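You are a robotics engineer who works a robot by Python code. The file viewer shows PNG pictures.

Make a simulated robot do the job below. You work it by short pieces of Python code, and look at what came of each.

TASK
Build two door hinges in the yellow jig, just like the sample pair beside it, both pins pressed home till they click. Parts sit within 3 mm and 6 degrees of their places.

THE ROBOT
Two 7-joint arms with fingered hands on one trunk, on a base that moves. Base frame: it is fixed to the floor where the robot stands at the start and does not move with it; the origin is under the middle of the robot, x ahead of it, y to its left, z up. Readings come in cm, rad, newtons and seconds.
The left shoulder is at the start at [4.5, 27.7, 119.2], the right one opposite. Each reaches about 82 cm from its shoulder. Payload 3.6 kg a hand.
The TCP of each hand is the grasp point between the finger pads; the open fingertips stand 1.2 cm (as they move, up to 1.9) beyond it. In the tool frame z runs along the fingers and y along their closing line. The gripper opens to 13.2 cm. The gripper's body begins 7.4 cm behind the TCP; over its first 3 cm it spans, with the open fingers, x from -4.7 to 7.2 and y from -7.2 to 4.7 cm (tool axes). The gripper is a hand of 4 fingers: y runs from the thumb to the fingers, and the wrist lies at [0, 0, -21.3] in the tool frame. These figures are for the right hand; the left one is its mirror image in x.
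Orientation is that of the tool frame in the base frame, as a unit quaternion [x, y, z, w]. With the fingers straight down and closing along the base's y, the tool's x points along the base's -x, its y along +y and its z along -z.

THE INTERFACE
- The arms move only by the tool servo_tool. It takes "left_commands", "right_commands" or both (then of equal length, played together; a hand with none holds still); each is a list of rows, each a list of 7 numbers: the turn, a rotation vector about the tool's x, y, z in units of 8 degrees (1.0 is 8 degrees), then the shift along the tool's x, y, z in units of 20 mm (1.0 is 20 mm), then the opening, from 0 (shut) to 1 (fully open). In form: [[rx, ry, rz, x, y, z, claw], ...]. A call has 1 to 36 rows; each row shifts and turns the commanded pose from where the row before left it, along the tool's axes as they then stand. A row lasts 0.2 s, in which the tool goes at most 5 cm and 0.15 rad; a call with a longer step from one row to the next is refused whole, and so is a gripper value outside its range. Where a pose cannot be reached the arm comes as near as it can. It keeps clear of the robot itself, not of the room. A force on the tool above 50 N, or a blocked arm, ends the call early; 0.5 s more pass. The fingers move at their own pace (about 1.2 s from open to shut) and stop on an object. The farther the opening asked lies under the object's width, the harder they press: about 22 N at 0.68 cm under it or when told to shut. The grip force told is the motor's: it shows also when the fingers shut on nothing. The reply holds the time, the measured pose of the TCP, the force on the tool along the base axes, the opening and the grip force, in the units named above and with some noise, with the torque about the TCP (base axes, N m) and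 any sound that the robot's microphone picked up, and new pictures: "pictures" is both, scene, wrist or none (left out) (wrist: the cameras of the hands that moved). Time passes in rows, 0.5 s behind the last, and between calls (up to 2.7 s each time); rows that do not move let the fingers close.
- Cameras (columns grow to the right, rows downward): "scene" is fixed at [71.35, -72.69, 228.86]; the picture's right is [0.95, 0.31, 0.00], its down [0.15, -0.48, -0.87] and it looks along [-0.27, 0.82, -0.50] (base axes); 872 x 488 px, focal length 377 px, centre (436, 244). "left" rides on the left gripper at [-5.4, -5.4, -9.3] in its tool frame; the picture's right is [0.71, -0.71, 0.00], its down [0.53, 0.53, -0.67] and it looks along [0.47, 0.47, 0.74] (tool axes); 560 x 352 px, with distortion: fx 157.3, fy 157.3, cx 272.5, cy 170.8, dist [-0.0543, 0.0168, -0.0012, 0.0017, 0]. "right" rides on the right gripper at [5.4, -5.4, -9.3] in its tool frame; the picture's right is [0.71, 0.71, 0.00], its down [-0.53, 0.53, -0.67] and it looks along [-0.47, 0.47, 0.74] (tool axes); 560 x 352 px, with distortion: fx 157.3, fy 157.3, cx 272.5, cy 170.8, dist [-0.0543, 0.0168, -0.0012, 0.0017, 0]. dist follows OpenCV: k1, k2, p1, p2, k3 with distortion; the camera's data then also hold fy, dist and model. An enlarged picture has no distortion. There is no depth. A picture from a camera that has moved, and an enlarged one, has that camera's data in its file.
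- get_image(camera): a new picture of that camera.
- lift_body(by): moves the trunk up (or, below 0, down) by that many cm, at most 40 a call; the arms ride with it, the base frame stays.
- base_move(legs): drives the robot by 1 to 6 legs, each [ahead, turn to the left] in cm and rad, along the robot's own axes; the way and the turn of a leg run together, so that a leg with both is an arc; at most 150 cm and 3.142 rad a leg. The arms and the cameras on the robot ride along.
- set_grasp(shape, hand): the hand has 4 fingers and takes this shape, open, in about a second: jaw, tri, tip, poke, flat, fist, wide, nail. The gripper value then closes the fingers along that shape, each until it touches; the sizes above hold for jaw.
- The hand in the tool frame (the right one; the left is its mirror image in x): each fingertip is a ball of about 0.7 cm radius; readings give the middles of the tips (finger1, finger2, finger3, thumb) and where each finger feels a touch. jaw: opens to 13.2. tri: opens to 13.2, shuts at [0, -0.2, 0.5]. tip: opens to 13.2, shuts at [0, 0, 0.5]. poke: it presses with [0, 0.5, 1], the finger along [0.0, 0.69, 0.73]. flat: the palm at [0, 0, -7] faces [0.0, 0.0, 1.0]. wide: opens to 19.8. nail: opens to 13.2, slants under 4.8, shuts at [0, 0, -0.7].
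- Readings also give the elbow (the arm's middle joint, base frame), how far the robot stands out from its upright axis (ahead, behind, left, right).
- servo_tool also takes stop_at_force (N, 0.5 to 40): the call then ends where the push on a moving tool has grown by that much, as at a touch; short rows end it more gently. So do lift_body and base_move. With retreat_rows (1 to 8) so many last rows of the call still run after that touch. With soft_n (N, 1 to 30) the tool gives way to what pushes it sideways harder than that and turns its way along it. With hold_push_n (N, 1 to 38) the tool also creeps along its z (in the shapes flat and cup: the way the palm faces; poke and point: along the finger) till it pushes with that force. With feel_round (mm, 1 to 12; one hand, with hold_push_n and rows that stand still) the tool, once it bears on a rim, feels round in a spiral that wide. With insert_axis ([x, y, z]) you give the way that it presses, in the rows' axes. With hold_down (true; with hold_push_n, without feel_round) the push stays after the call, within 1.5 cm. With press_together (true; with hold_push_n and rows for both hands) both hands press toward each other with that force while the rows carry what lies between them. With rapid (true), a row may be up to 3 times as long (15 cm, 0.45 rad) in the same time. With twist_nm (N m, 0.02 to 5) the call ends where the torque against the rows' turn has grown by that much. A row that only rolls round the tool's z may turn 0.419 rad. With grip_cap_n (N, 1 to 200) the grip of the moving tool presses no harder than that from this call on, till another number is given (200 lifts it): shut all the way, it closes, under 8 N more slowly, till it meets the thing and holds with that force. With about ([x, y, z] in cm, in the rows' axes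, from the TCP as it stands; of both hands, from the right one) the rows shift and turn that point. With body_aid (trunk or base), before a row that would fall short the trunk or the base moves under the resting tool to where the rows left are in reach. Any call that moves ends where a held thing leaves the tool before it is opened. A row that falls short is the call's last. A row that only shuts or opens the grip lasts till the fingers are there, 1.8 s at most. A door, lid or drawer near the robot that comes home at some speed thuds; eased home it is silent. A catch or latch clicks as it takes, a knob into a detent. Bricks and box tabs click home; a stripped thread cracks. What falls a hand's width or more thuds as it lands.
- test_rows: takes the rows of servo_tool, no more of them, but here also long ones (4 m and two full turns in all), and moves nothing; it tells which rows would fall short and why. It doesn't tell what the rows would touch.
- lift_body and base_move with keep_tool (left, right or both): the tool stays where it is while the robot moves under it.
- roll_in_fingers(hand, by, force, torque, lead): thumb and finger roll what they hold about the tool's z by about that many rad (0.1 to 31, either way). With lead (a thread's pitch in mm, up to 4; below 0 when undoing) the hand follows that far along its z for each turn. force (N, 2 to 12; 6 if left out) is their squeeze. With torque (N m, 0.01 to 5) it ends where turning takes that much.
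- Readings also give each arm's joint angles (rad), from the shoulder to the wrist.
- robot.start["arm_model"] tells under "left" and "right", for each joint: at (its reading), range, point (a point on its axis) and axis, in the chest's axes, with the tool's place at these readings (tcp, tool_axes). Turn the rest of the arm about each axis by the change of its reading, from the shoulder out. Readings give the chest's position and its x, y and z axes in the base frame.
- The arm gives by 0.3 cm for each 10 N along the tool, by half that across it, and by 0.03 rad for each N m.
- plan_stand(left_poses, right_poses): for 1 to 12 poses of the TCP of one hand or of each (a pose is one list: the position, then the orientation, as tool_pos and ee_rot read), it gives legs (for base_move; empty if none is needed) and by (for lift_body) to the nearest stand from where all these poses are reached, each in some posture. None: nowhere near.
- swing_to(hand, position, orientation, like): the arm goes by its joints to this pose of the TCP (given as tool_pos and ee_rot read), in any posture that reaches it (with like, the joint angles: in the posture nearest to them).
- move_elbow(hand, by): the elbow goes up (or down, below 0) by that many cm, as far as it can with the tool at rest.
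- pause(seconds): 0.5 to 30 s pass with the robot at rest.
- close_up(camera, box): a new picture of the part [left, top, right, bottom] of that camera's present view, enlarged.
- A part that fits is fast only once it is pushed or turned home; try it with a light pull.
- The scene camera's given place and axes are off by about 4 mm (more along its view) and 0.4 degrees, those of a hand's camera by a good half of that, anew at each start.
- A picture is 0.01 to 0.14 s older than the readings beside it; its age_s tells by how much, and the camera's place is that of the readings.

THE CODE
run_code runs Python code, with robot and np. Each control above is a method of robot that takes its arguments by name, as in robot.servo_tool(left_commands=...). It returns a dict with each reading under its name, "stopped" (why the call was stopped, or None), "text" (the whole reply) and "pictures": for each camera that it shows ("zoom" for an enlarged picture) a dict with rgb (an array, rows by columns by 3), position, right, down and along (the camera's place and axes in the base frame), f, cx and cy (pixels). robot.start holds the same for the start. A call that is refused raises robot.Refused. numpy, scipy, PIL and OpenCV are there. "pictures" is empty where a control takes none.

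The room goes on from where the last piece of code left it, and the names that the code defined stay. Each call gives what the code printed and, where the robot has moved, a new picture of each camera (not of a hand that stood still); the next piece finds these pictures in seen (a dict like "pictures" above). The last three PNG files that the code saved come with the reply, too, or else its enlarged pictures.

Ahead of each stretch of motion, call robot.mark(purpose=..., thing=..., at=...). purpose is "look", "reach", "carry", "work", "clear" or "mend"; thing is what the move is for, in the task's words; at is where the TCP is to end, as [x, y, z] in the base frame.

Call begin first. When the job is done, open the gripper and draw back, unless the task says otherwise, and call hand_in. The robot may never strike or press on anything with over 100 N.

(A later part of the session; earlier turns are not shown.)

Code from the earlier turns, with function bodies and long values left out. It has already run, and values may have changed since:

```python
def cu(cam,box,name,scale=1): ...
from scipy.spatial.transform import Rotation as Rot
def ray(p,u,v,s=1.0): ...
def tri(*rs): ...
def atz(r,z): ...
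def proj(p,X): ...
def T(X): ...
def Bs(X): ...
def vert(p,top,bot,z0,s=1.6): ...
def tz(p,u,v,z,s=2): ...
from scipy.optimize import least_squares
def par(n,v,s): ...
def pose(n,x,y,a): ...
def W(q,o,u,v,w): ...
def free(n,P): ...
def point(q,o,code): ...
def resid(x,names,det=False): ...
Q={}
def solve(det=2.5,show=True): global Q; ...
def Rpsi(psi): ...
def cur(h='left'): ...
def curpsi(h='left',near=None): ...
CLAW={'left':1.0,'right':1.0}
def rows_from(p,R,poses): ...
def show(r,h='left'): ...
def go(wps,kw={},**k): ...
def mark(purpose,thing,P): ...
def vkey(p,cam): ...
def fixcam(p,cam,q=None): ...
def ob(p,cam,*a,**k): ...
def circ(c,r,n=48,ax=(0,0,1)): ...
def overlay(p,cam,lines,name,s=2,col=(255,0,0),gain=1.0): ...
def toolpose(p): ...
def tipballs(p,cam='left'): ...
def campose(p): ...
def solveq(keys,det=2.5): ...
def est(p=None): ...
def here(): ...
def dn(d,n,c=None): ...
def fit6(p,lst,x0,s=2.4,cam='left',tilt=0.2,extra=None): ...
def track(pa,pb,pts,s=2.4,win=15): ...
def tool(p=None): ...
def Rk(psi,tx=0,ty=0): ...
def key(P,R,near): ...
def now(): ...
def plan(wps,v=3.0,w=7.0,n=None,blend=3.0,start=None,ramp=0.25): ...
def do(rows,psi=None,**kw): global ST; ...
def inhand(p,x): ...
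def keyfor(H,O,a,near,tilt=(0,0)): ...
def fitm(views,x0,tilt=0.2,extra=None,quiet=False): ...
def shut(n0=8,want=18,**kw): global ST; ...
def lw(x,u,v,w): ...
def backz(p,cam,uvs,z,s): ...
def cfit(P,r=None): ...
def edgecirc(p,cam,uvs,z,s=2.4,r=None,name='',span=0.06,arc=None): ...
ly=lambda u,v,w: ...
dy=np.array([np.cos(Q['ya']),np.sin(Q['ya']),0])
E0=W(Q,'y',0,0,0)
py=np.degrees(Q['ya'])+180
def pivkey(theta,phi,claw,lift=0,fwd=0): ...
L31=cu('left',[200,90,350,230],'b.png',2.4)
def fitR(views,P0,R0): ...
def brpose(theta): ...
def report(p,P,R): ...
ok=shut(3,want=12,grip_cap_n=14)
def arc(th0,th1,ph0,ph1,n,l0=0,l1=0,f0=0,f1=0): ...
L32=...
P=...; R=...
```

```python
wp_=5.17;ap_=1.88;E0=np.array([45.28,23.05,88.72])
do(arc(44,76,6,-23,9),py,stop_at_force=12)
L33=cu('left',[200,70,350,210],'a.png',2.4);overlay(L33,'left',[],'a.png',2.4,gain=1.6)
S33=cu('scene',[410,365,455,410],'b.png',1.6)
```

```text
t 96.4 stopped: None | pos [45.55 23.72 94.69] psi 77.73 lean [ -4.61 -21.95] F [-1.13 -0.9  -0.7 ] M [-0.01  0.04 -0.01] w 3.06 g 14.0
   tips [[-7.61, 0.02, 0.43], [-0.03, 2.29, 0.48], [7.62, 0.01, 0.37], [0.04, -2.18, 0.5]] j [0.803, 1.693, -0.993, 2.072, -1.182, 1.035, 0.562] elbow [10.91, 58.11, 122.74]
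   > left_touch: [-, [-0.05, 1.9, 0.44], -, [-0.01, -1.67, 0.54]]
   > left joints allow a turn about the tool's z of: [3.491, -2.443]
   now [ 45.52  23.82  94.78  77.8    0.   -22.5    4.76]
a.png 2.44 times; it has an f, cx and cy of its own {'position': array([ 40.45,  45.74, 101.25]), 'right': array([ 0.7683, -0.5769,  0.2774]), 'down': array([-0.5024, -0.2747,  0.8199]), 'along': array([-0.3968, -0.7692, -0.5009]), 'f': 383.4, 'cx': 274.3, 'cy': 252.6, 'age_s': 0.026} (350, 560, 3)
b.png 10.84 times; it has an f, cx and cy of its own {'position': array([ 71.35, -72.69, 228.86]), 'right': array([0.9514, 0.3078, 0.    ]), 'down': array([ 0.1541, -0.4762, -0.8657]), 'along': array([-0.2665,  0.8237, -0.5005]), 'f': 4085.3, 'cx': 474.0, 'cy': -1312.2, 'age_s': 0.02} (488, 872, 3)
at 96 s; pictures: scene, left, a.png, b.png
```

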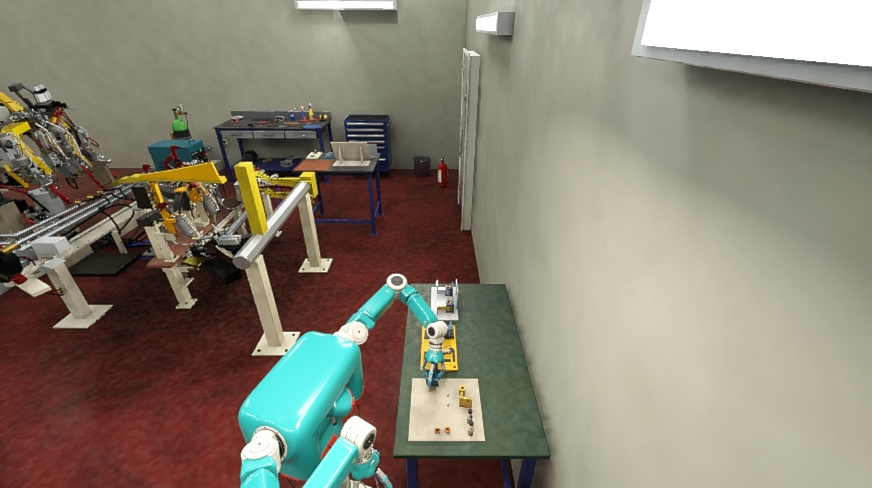

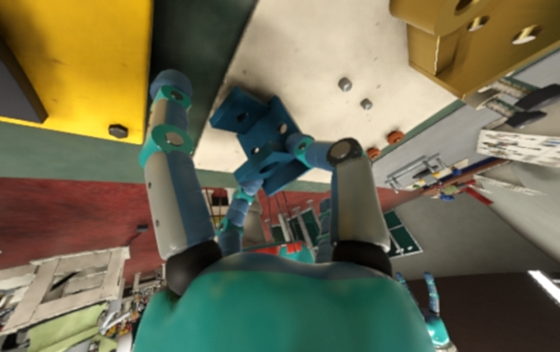

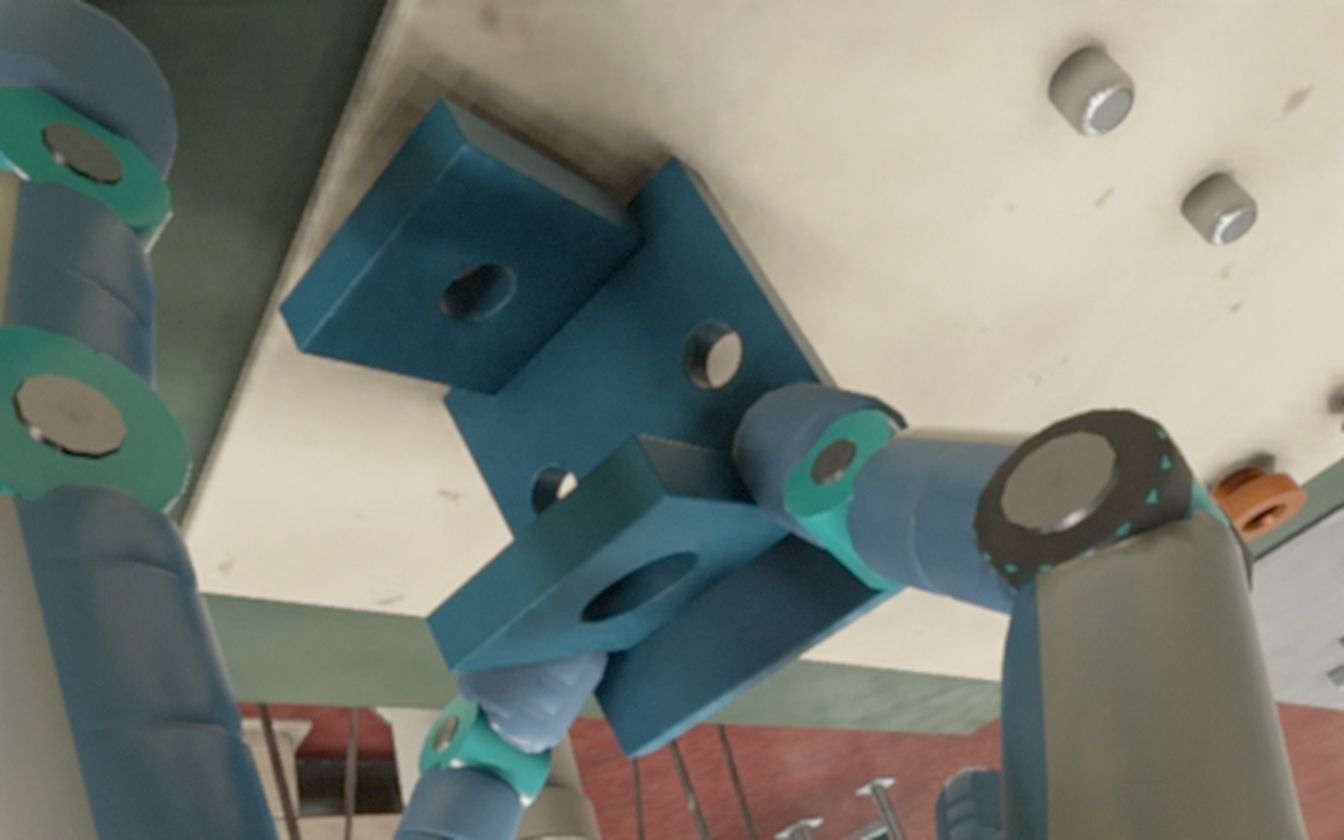

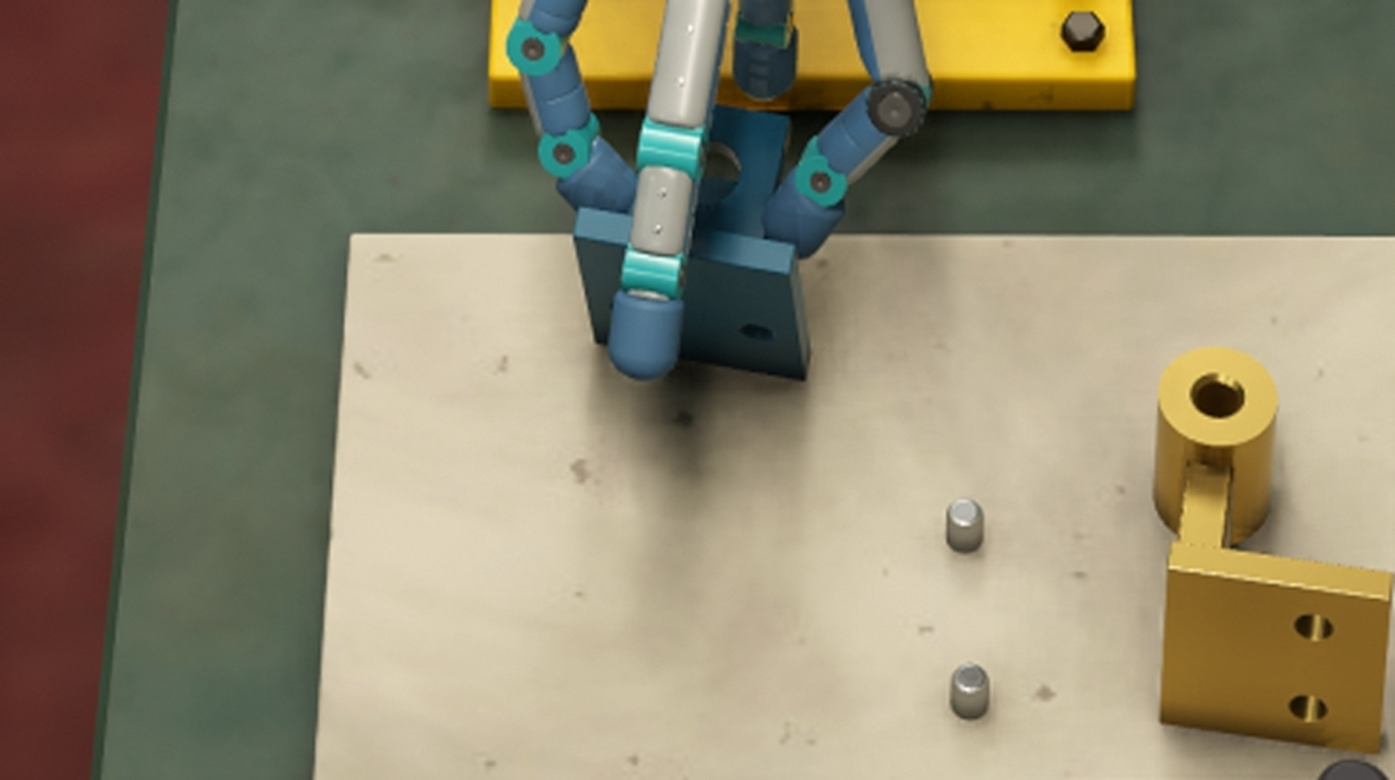

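```python
P,R=fitR([(L33,'left',2.4,2,[('-ef,ew,0',443,99),('-ef,ew,et',465,145),('-ef,-ew,0',279,310),('-ef,-ew,et',300,352),('-ef,ew,eh-et',638,436),('-ef,ew,eh',668,496),('-ef,-ew,eh-et',426,620),('-ef,-ew,eh',452,670),('eb,pw,0',673,157),('eb,-pw,0',442,400),('eb,-pw,ph',629,757)])],*brpose(72))
report(L33,P,R)
E0=P+R.apply([Q['eb']+Q['pt'],0,0]);w_=R.apply([0,0,1]);th0=np.degrees(np.arctan2(w_[2],w_@dy))
k0=now();out=[];kb=pivkey(th0,-23,0)
for i,(t_,l_) in enumerate([(th0+1,-0.06),(th0+4,-0.08),(th0+8,-0.08),(th0+12,-0.08),(87,-0.08),(89.5,-0.06),(90.5,-0.06)]):
    k=k0+pivkey(t_,-23-2*(i+1)/7,0,l_)-kb;out.append((k[:3],Rk(k[3],k[5],k[6]),0.0))
do(rows_from(k0[:3],Rk(k0[3],k0[5],k0[6]),out),py,stop_at_force=15)
L34=cu('left',[200,70,350,210],'a.png',2.4);overlay(L34,'left',[],'a.png',2.4,gain=1.6)
S34=cu('scene',[410,365,455,410],'b.png',1.6)
```

```text
res [-1.  -0.   1.4  0.1  0.2  0.1 -0.   0.6 -1.3  0.1  0.6 -0.6  0.6 -0.6  0.2  0.8  0.4 -0.7 -0.2 -0.1 -1.   0.3]
theta 71.5 roll -0.0 edge [45.33 23.53 88.87] E0 [45.28 23.05 88.72]
  contact a=1.87 v=-1.66 w=5.16
  contact a=1.89 v=1.90 w=5.16
t 98.2 stopped: None | pos [45.93 25.53 94.18] psi 77.74 lean [ -5.13 -23.85] F [ 0.28  0.22 -0.5 ] M [-0.05 -0.03 -0.06] w 3.06 g 13.8
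   tips [[-7.61, 0.02, 0.43], [-0.03, 2.29, 0.48], [7.62, 0.01, 0.37], [0.04, -2.18, 0.5]] j [0.754, 1.728, -0.993, 2.025, -1.094, 1.007, 0.431] elbow [9.73, 58.44, 123.08]
   > left_touch: [-, [-0.01, 1.88, 0.48], -, [-0.02, -1.66, 0.5]]
   > left joints allow a turn about the tool's z of: [3.491, -2.618]
   now [ 45.96  25.61  94.27  77.8    0.   -24.66   5.35]
a.png 2.44 times; it has an f, cx and cy of its own {'position': array([ 40.31,  47.83, 100.39]), 'right': array([ 0.7674, -0.5659,  0.3013]), 'down': array([-0.5041, -0.2423,  0.8289]), 'along': array([-0.3961, -0.7881, -0.4712]), 'f': 383.4, 'cx': 274.3, 'cy': 252.6, 'age_s': 0.027} (350, 560, 3)
b.png 10.84 times; it has an f, cx and cy of its own {'position': array([ 71.35, -72.69, 228.86]), 'right': array([0.9514, 0.3078, 0.    ]), 'down': array([ 0.1541, -0.4762, -0.8657]), 'along': array([-0.2665,  0.8237, -0.5005]), 'f': 4085.3, 'cx': 474.0, 'cy': -1312.2, 'age_s': 0.02} (488, 872, 3)
at 98 s; pictures: scene, left, a.png, b.png
```

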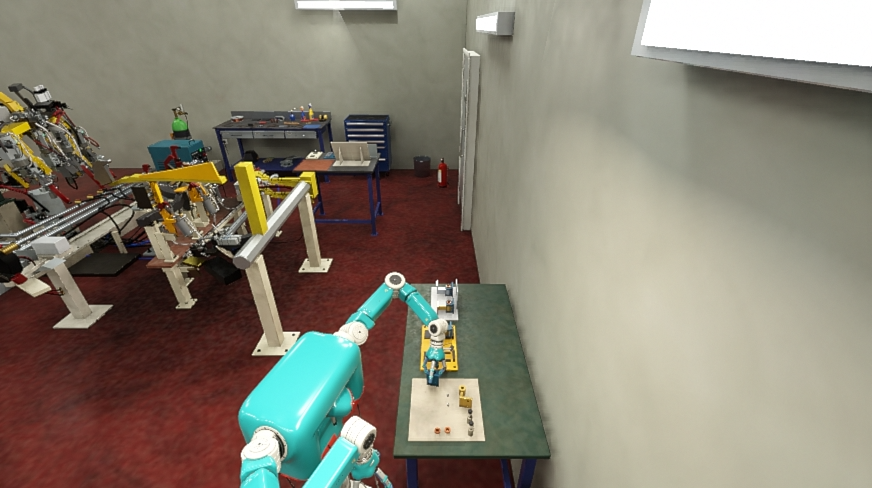

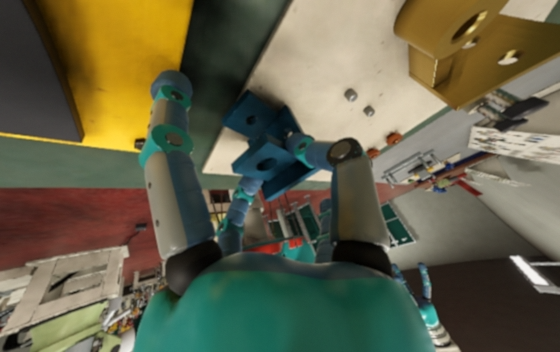

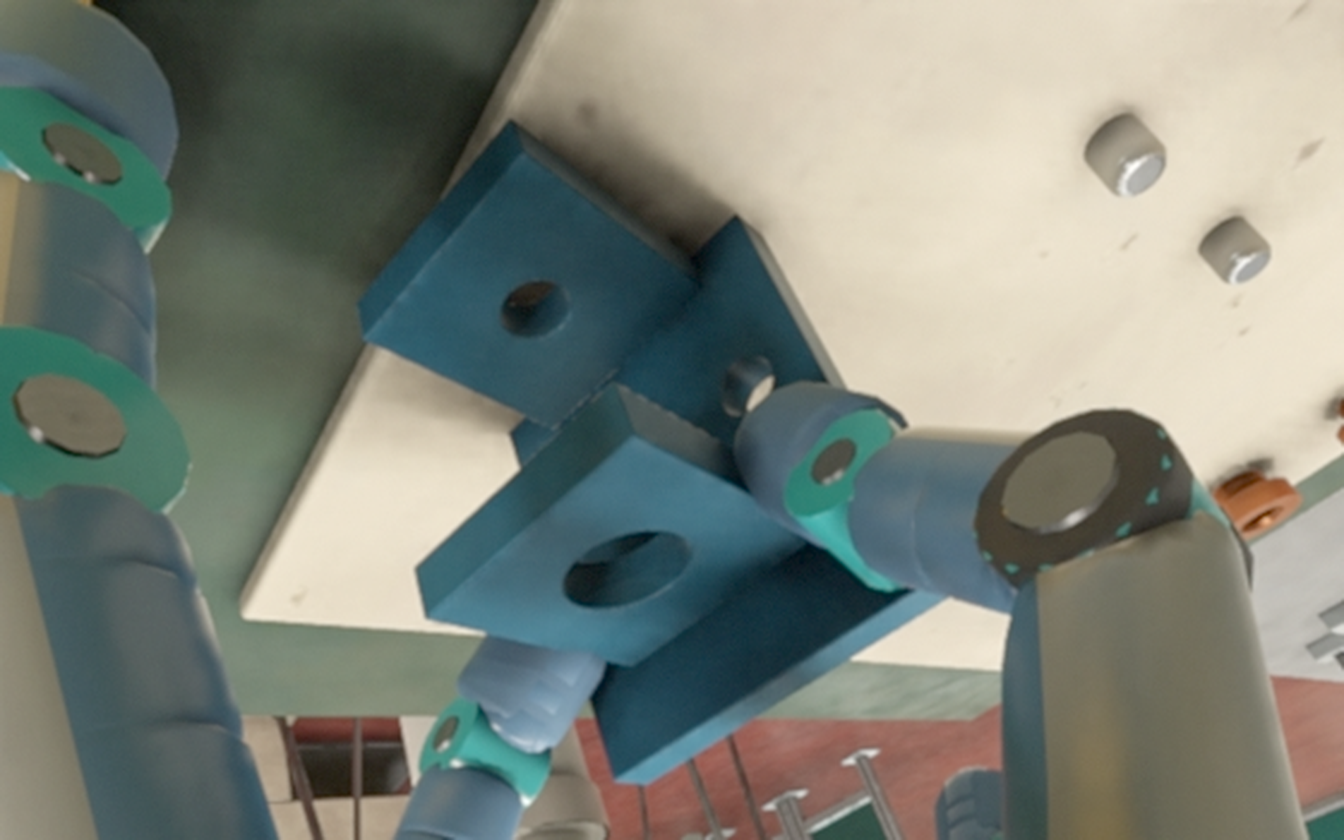

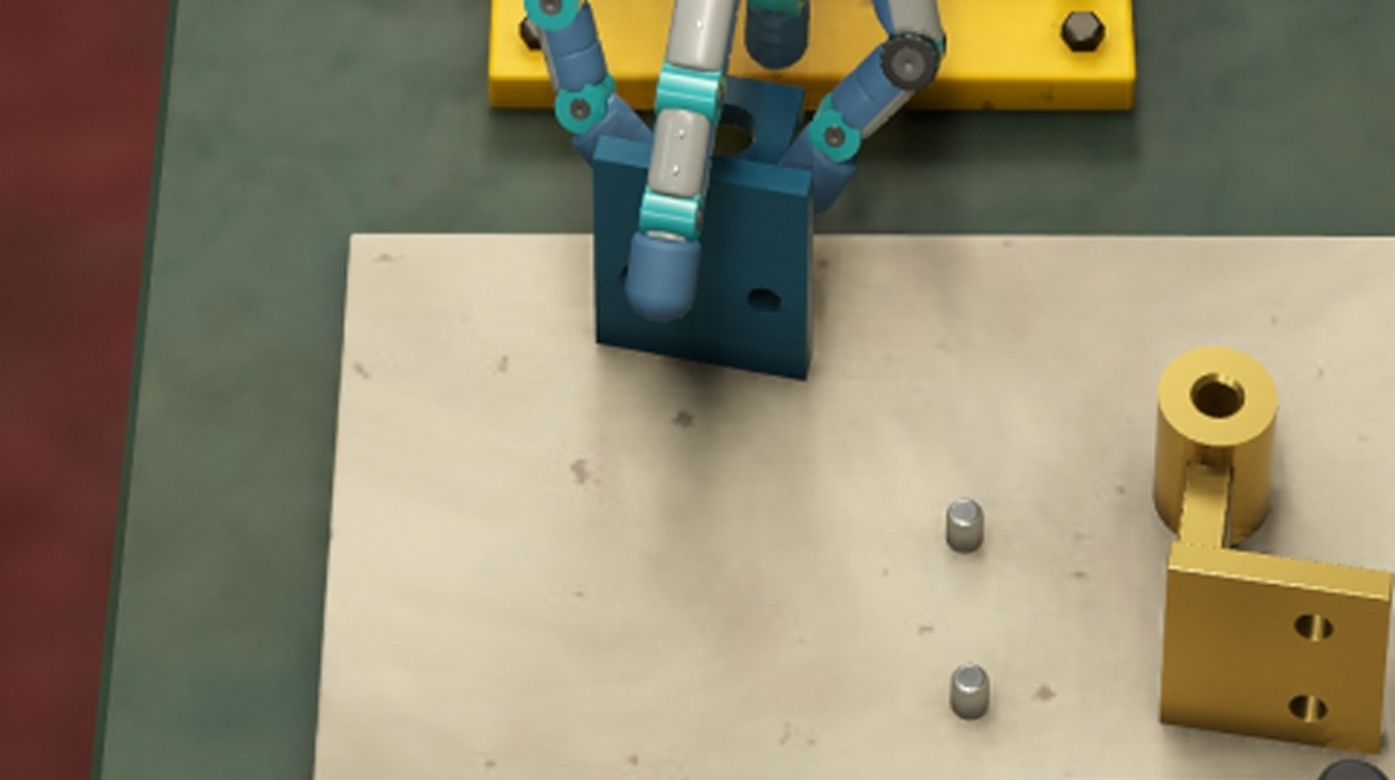

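```python
P,R=fitR([(L34,'left',2.4,2,[('-ef,ew,0',511,120),('-ef,ew,et',523,152),('-ef,-ew,0',359,303),('-ef,-ew,et',364,341),('-ef,ew,eh-et',617,381),('-ef,ew,eh',633,433),('-ef,-ew,eh-et',416,569),('-ef,-ew,eh',427,617),('eb,pw,0',736,215),('eb,-pw,0',511,431),('eb,-pw,ph',616,779),('0,0,eh',628,569)])],*brpose(89))
report(L34,P,R)
u_=R.apply([1,0,0]);a2=np.arctan2(u_[1],u_[0]);g=P+R.apply([Q['eb']+Q['pt']/2,0,0]);print(g,np.degrees(a2))
k0=now();k0[4]=0.52;k1=k0.copy();k1[2]+=2.2;k1[1]+=0.4
mark('reach','hinge bracket (stood up again)',(g[0],g[1],95.6))
do([[0,0,0,0,0,0,0.52]]+dn(0,1,0.52)+plan([k1,(g[0],g[1],99.3,np.degrees(a2)+180,0.8)],start=k0,v=2,w=6,blend=1),py,grip_cap_n=200)
ST=robot.set_grasp(shape='jaw',hand='left');CLAW['left']=1.0;show(ST)
L35=cu('left',[200,70,350,210],'a.png',2.4);overlay(L35,'left',[],'a.png',2.4,gain=1.5)
```

```text
res [-0.  -0.5  0.6  0.2 -0.4  1.4  0.9 -0.6 -1.1  0.6  0.9  0.2  0.1 -0.7  0.  -0.1  0.3 -1.2 -0.8  1.1 -0.2  0.2 -0.4 -0.4]
theta 90.0 roll -0.1 edge [45.41 23.63 88.72] E0 [45.33 23.53 88.87]
  contact a=1.85 v=-1.68 w=5.14
  contact a=1.87 v=1.88 w=5.15
[45.49499854 23.99566562 88.71620911] -102.43510675590288
t 101.5 stopped: None | pos [45.51 23.81 99.33] psi 77.50 lean [0.24 0.27] F [ 0.54 -0.6   0.1 ] M [ 0.01 -0.04  0.01] w 10.25 g 0.0
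   tips [[-9.59, 0.03, -0.85], [-0.02, 5.91, 0.52], [9.29, 0.04, -0.7], [0.02, -5.98, 0.46]] j [1.049, 1.562, -0.984, 2.189, -1.477, 1.485, 0.979] elbow [15.3, 56.98, 122.84]
   > left joints allow a turn about the tool's z of: [3.84, -1.92]
   now [45.35 23.9  99.15 77.42  0.8   0.17 -0.37]
t 102.4 stopped: None | pos [45.5  23.82 99.31] psi 77.50 lean [0.2  0.11] F [ 0.38 -0.12  0.2 ] M [ 0.01 -0.03 -0.02] w 13.22 g 0.0
   tips [[-7.41, 0.04, 0.53], [0.05, 7.34, 0.6], [7.48, 0.03, 0.48], [0.02, -7.22, 0.52]] j [1.047, 1.562, -0.984, 2.189, -1.477, 1.484, 0.977] elbow [15.3, 56.98, 122.84]
a.png 2.44 times; it has an f, cx and cy of its own {'position': array([ 40.58,  42.53, 108.47]), 'right': array([ 0.7697, -0.6385,  0.0019]), 'down': array([-0.4783, -0.5745,  0.6643]), 'along': array([-0.4231, -0.5122, -0.7474]), 'f': 383.4, 'cx': 274.3, 'cy': 252.6, 'age_s': 0.028} (350, 560, 3)
at 102 s; pictures: scene, left, a.png
```

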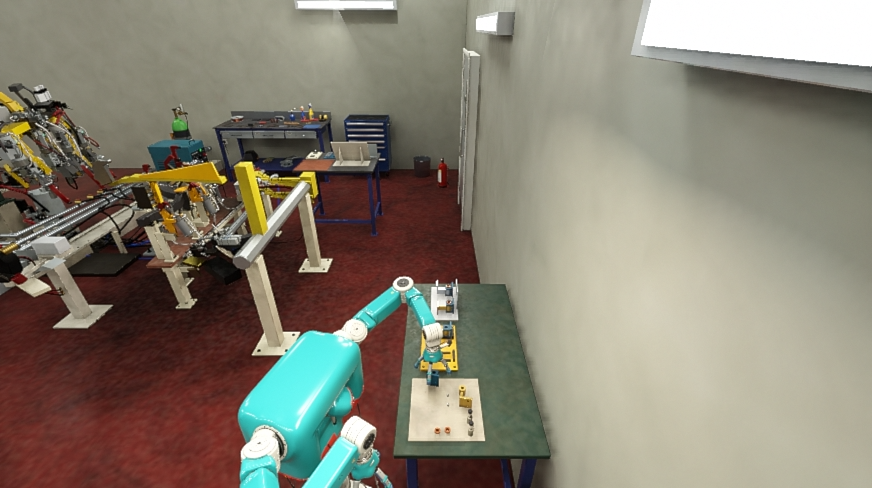

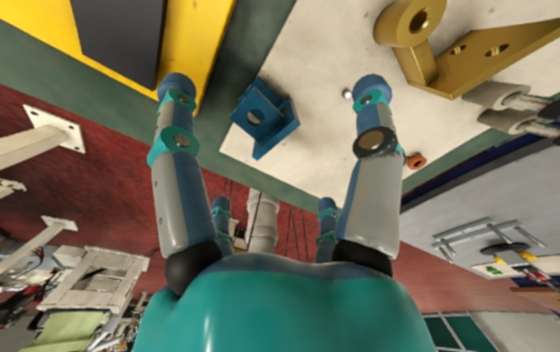

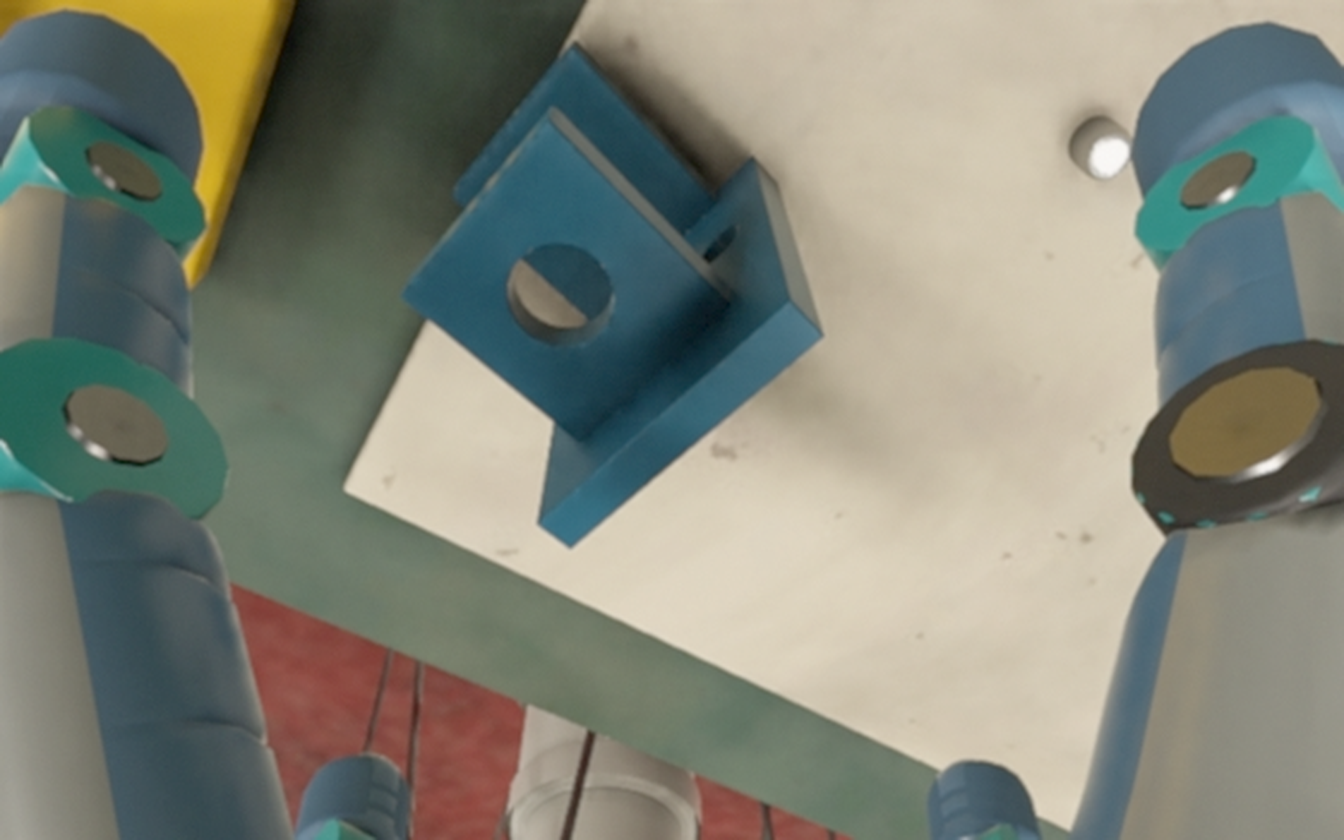

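```python
x=fitm([(L35,'left',2.4,2,[('-ef,ew,eh',551,121),('-ef,ew,0',576,43),('-ef,-ew,et',452,196),('-ef,-ew,eh',402,298),('0,0,eh',561,295),('eb,pw,ph',790,301),('eb+pt,pw,ph',824,336),('eb+pt,-pw,ph',571,549),('eb,-pw,ph',538,522),('eb,pw,0',753,157)])],[*P,a2],tilt=0.004)
g=x[:3]+(Q['eb']+Q['pt']/2)*np.array([np.cos(x[5]),np.sin(x[5]),0]);psi=np.degrees(x[5])+180;print(g,psi,now())
do(plan([(g[0],g[1],g[2]+8.3,psi,0.5),(g[0],g[1],g[2]+6.8,psi,0.47)],v=0.8,blend=0.5),psi,stop_at_force=4)
L36=cu('left',[200,90,350,230],'a.png',2.4);overlay(L36,'left',[],'a.png',2.4,gain=1.6)
```

```text
origin [45.864 26.24  88.684] rx,ry,yaw [  -0.04    0.07 -102.76] sd [0.02 0.02 0.05] [0.17 0.17 0.22] 
  res [-0.2  0.5 -0.  -0.7  0.5  0.3  0.6 -0.7  0.1  0.2  0.3 -0.1 -0.3  0.  -0.2 -0.2 -0.2  0.9 -0.5 -0.3 -0.2  0.3]
[45.33194204 23.89071625 88.68411765] 77.24377909773196 [45.34091981 23.917604   99.12874325 77.39329393  1.          0.07511687 -0.32235546]
t 104.4 stopped: None | pos [45.38 23.87 95.47] psi 77.50 lean [-0.27  0.24] F [ 0.28  0.22 -0.2 ] M [-0.01  0.03  0.  ] w 6.09 g 0.1
   tips [[-3.67, -0.06, 0.51], [0.04, 3.69, 0.51], [3.68, 0.01, 0.53], [0.03, -3.76, 0.49]] j [0.983, 1.525, -1.021, 2.18, -1.555, 1.428, 0.983] elbow [15.58, 57.11, 121.11]
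   > left joints allow a turn about the tool's z of: [3.84, -1.92]
   now [45.42 23.92 95.48 77.52  0.47  0.29  0.4 ]
a.png 2.45 times; it has an f, cx and cy of its own {'position': array([ 40.76,  42.57, 104.76]), 'right': array([ 0.771 , -0.6369, -0.008 ]), 'down': array([-0.4682, -0.5753,  0.6707]), 'along': array([-0.4317, -0.5133, -0.7417]), 'f': 384.7, 'cx': 274.3, 'cy': 201.9, 'age_s': 0.045} (350, 560, 3)
at 104 s; pictures: scene, left, a.png
```

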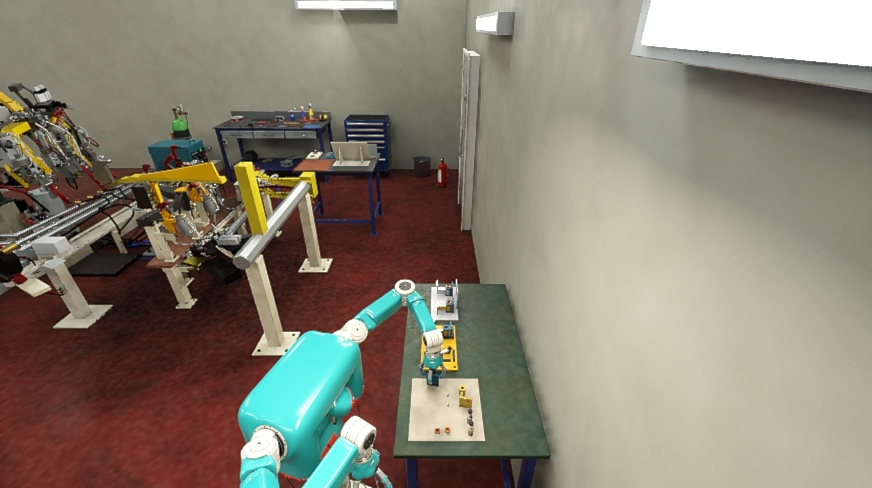

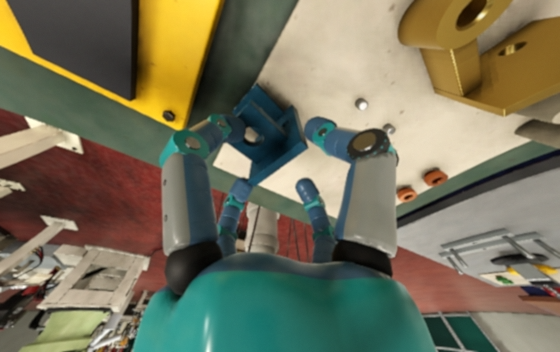

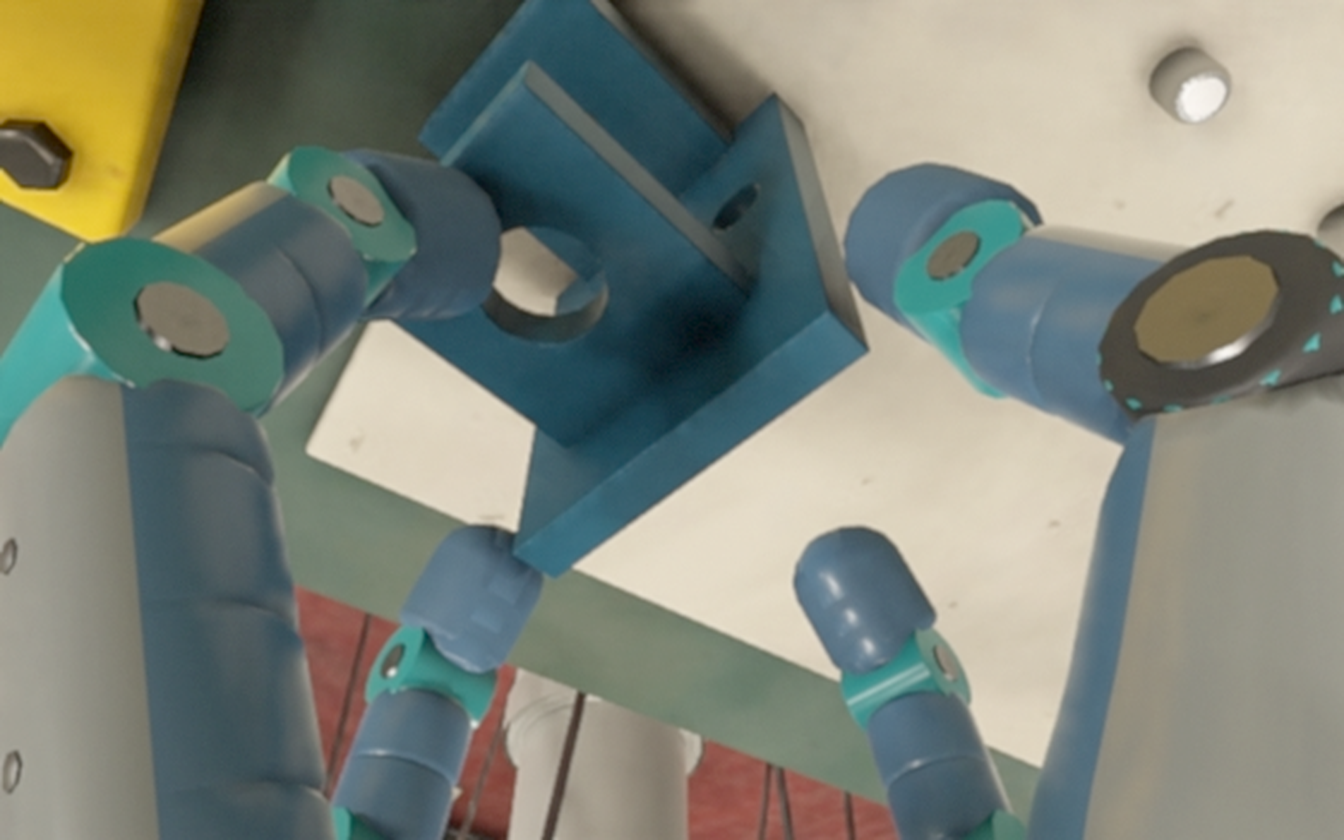

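```python
ok=shut(10)
if ok:
    kt=W(Q,'j',1.83+2.4,0,6.8);mark('carry','hinge bracket (second)',kt)
    do(dn(-0.8,2)+dn(0,2),psi)
    L37=cu('left',[200,90,350,230],'a.png',2.4);overlay(L37,'left',[],'a.png',2.4,gain=1.6)
```

```text
t 116.0 stopped: None | pos [45.38 23.89 95.46] psi 77.50 lean [-0.27  0.24] F [-0.45  0.88 -0.3 ] M [ 0.04 -0.01 -0.04] w 3.49 g 15.9
   tips [[-0.66, 0.02, 0.51], [0.02, 3.12, 0.52], [0.69, 0.02, 0.54], [-0.02, -3.18, 0.45]] j [0.983, 1.527, -1.021, 2.18, -1.557, 1.428, 0.984] elbow [15.58, 57.11, 121.11]
   > left_mean force: [-0.18, 0.07, 0.01]
   > left_touch: [[-0.34, -0.04, 0.64], [-0.01, 2.83, 0.5], [0.54, 0.03, 0.5], [0.01, -2.76, 0.53]]
   > right_mean force: [0.0, 0.1, -0.05]
   > left joints allow a turn about the tool's z of: [3.84, -1.92]
at 116 s; pictures: scene, left
```

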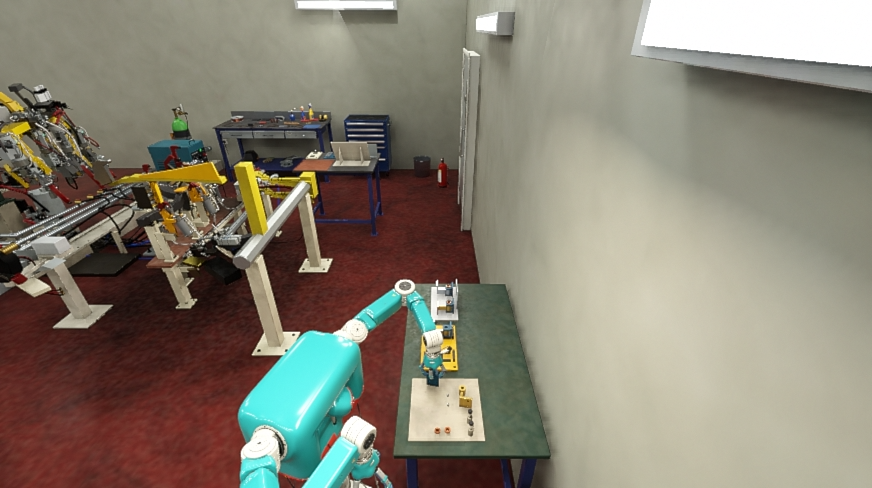

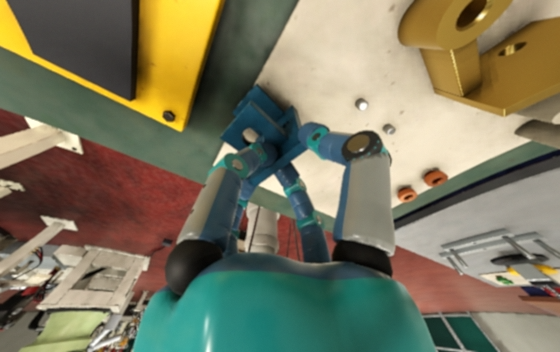

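```python
def shut(n0=8,want=18,**kw):
    global ST
    ST=robot.servo_tool(left_commands=dn(0,n0,0.0),**kw);CLAW['left']=0.0;last=-9
    for i in range(8):
        g_=ST['left_grasp_force']
        if g_>=want or (g_>4 and abs(g_-last)<1.5): break
        last=g_;ST=robot.servo_tool(left_commands=dn(0,2,0.0))
    show(ST);return ST['left_grasp_force']>=min(want,10)
L37a=cu('left',[200,90,350,230],'b.png',2.4);overlay(L37a,'left',[],'b.png',2.4,gain=1.6)
kt=W(Q,'j',1.83+2.4,0,6.8);mark('carry','hinge bracket (second)',kt)
do(dn(-0.7,2)+dn(0,3),psi)
L37=cu('left',[200,90,350,230],'a.png',2.4);overlay(L37,'left',[],'a.png',2.4,gain=1.6)
```

```text
b.png 2.45 times; it has an f, cx and cy of its own {'position': array([ 40.75,  42.58, 104.75]), 'right': array([ 0.7711, -0.6367, -0.0077]), 'down': array([-0.4688, -0.5758,  0.6699]), 'along': array([-0.4309, -0.5129, -0.7425]), 'f': 384.7, 'cx': 274.3, 'cy': 201.9, 'age_s': 0.048} (350, 560, 3)
t 117.5 stopped: None | pos [45.46 23.76 96.19] psi 77.42 lean [-0.31  0.09] F [-0.    0.32 -4.4 ] M [0.02 0.03 0.  ] w 3.49 g 21.5
   tips [[-0.66, 0.02, 0.51], [0.02, 3.12, 0.52], [0.79, -0.05, 0.38], [-0.02, -3.18, 0.45]] j [0.991, 1.532, -1.012, 2.182, -1.541, 1.438, 0.983] elbow [15.54, 57.19, 121.51]
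   > left_mean force: [-0.08, -0.3, -3.65]
   > left_touch: [[-0.25, 0.02, 0.51], [-0.06, 2.82, 0.44], [0.57, 0.0, 0.44], [0.01, -2.73, 0.49]]
   > right_mean force: [0.43, 0.07, 0.25]
   > left joints allow a turn about the tool's z of: [3.84, -1.92]
   now [45.47 23.93 96.15 77.43  0.    0.17  0.42]
a.png 2.45 times; it has an f, cx and cy of its own {'position': array([ 40.81,  42.61, 105.41]), 'right': array([ 0.77  , -0.638 , -0.0065]), 'down': array([-0.4692, -0.5732,  0.6718]), 'along': array([-0.4324, -0.5142, -0.7407]), 'f': 384.7, 'cx': 274.3, 'cy': 201.9, 'age_s': 0.031} (350, 560, 3)
at 117 s; pictures: scene, left, b.png, a.png
```

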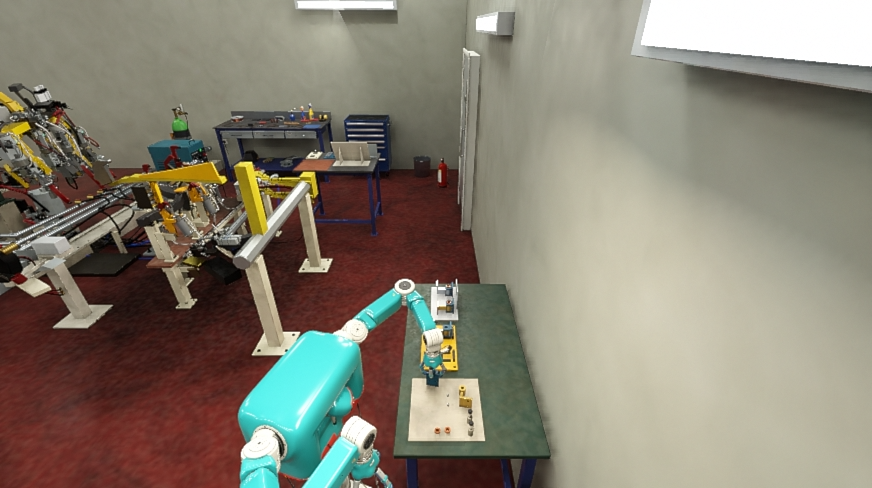

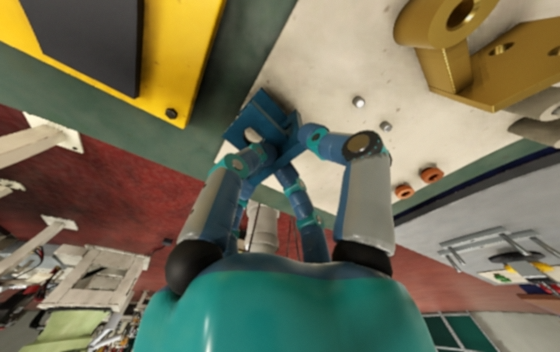

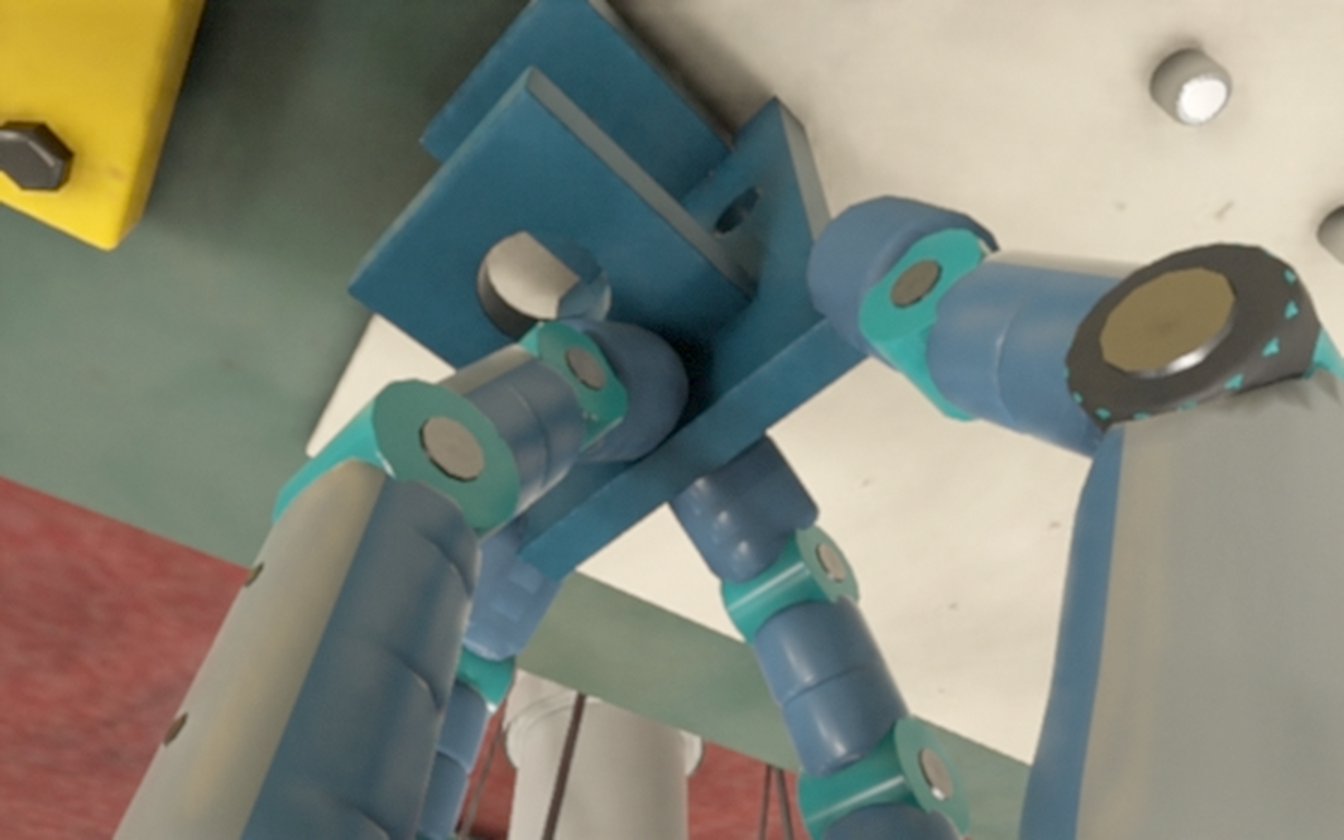

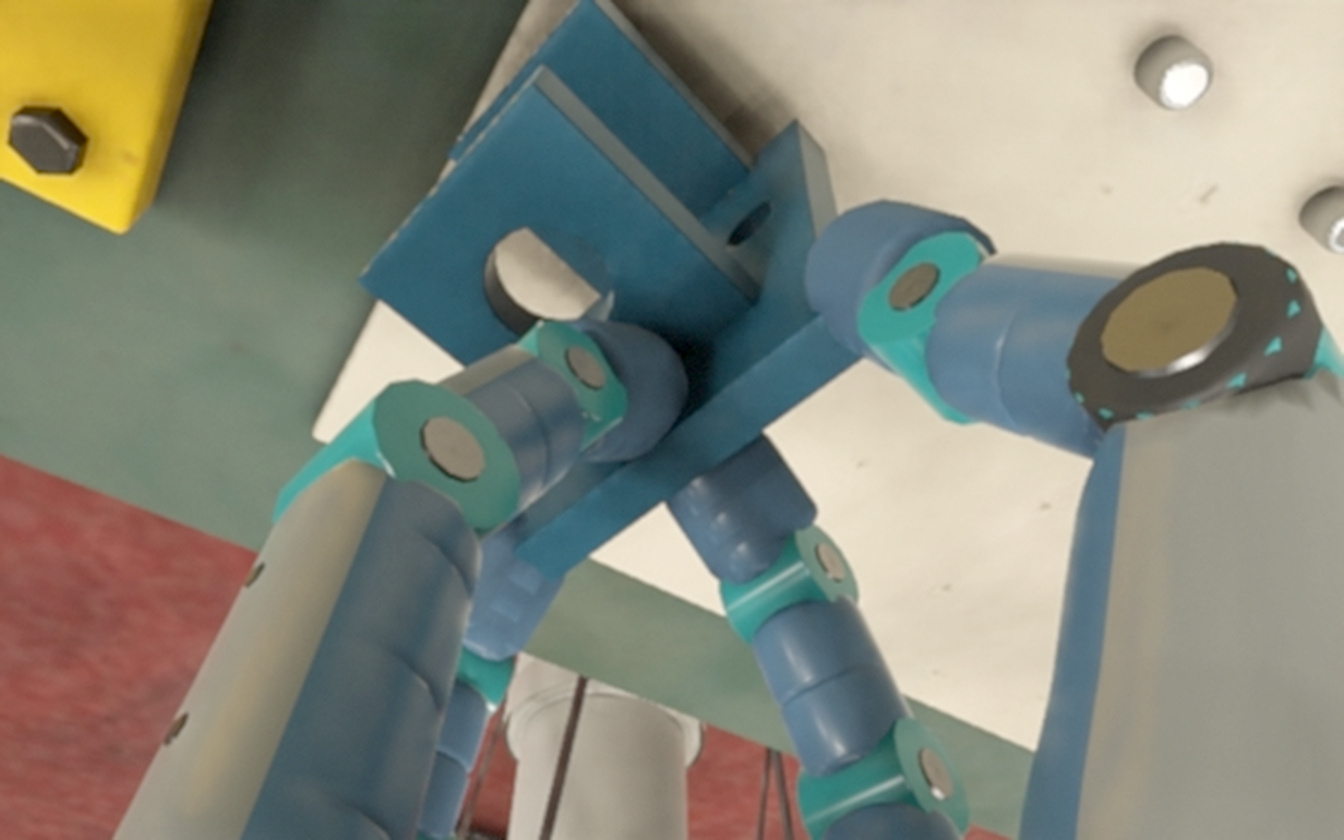

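```python
x=fitm([(L37,'left',2.4,2,[('-ef,ew,eh',535,83),('-ef,-ew,eh',359,280),('-ef,-ew,et',448,157),('eb,pw,0',796,120),('eb,-pw,ph',515,551),('eb+pt,-pw,ph',554,579),('eb,ew,eh',751,305)])],[*x[:3],x[5]])
H=inhand(L37,x);k=keyfor(H,W(Q,'j',1.75,0,2.6),Q['ja'],180);print(H[0],k)
k0=now()
do(plan([(k0[0],k0[1],99.8,k0[3],0,k0[5],k0[6]),(k[0]-0.3,k[1]-1,99.8,k[3]-3,0,k[5],k[6]),k],v=2.0,w=6.5,blend=1.5),180)
L38=cu('left',[200,70,350,210],'a.png',2.4);overlay(L38,'left',[],'a.png',2.4,gain=1.4)
S38=cu('scene',[432,337,470,367],'b.png',1.6)
```

```text
origin [45.815 25.669 89.085] rx,ry,yaw [  -5.06    1.43 -102.48] sd [0.03 0.03 0.04] [0.27 0.29 0.24] 
  res [-0.6  0.2  0.8  0.4  0.6  0.2 -1.  -0.5 -1.2 -0.3 -0.7  0.2  1.9 -0.3 -0.4  0.1]
[-1.75857275 -0.01951299  7.06317651] [ 54.46634245  39.64168611  98.94964767 179.44491308   0.          -0.10508012   5.32571831]
t 122.4 stopped: None | pos [54.31 39.56 98.99] psi 179.46 lean [-5.12 -0.1 ] F [-0.95  0.31 -3.7 ] M [ 0.04 -0.02  0.  ] w 3.52 g 22.4
   tips [[-0.66, 0.02, 0.51], [0.02, 3.12, 0.52], [0.79, -0.05, 0.38], [-0.02, -3.18, 0.45]] j [0.96, 1.649, -1.014, 1.6, -1.365, 1.527, 2.065] elbow [12.78, 57.87, 123.47]
   > left_touch: [[-0.32, -0.01, 0.47], [0.0, 2.81, 0.58], [0.51, 0.03, 0.54], [-0.05, -2.76, 0.45]]
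   > left joints allow a turn about the tool's z of: [5.061, -0.873]
   now [ 54.36  39.74  98.99 179.37   0.    -0.1    5.2 ]
a.png 2.44 times; it has an f, cx and cy of its own {'position': array([ 33.58,  58.35, 108.72]), 'right': array([ 0.462 ,  0.8845, -0.066 ]), 'down': array([ 0.7139, -0.3267,  0.6194]), 'along': array([ 0.5262, -0.3332, -0.7823]), 'f': 383.4, 'cx': 274.3, 'cy': 252.6, 'age_s': 0.032} (350, 560, 3)
b.png 16.00 times; it has an f, cx and cy of its own {'position': array([ 71.35, -72.69, 228.86]), 'right': array([0.9514, 0.3078, 0.    ]), 'down': array([ 0.1541, -0.4762, -0.8657]), 'along': array([-0.2665,  0.8237, -0.5005]), 'f': 6027.5, 'cx': 196.0, 'cy': -1484.0, 'age_s': 0.026} (488, 872, 3)
at 122 s; pictures: scene, left, a.png, b.png
```

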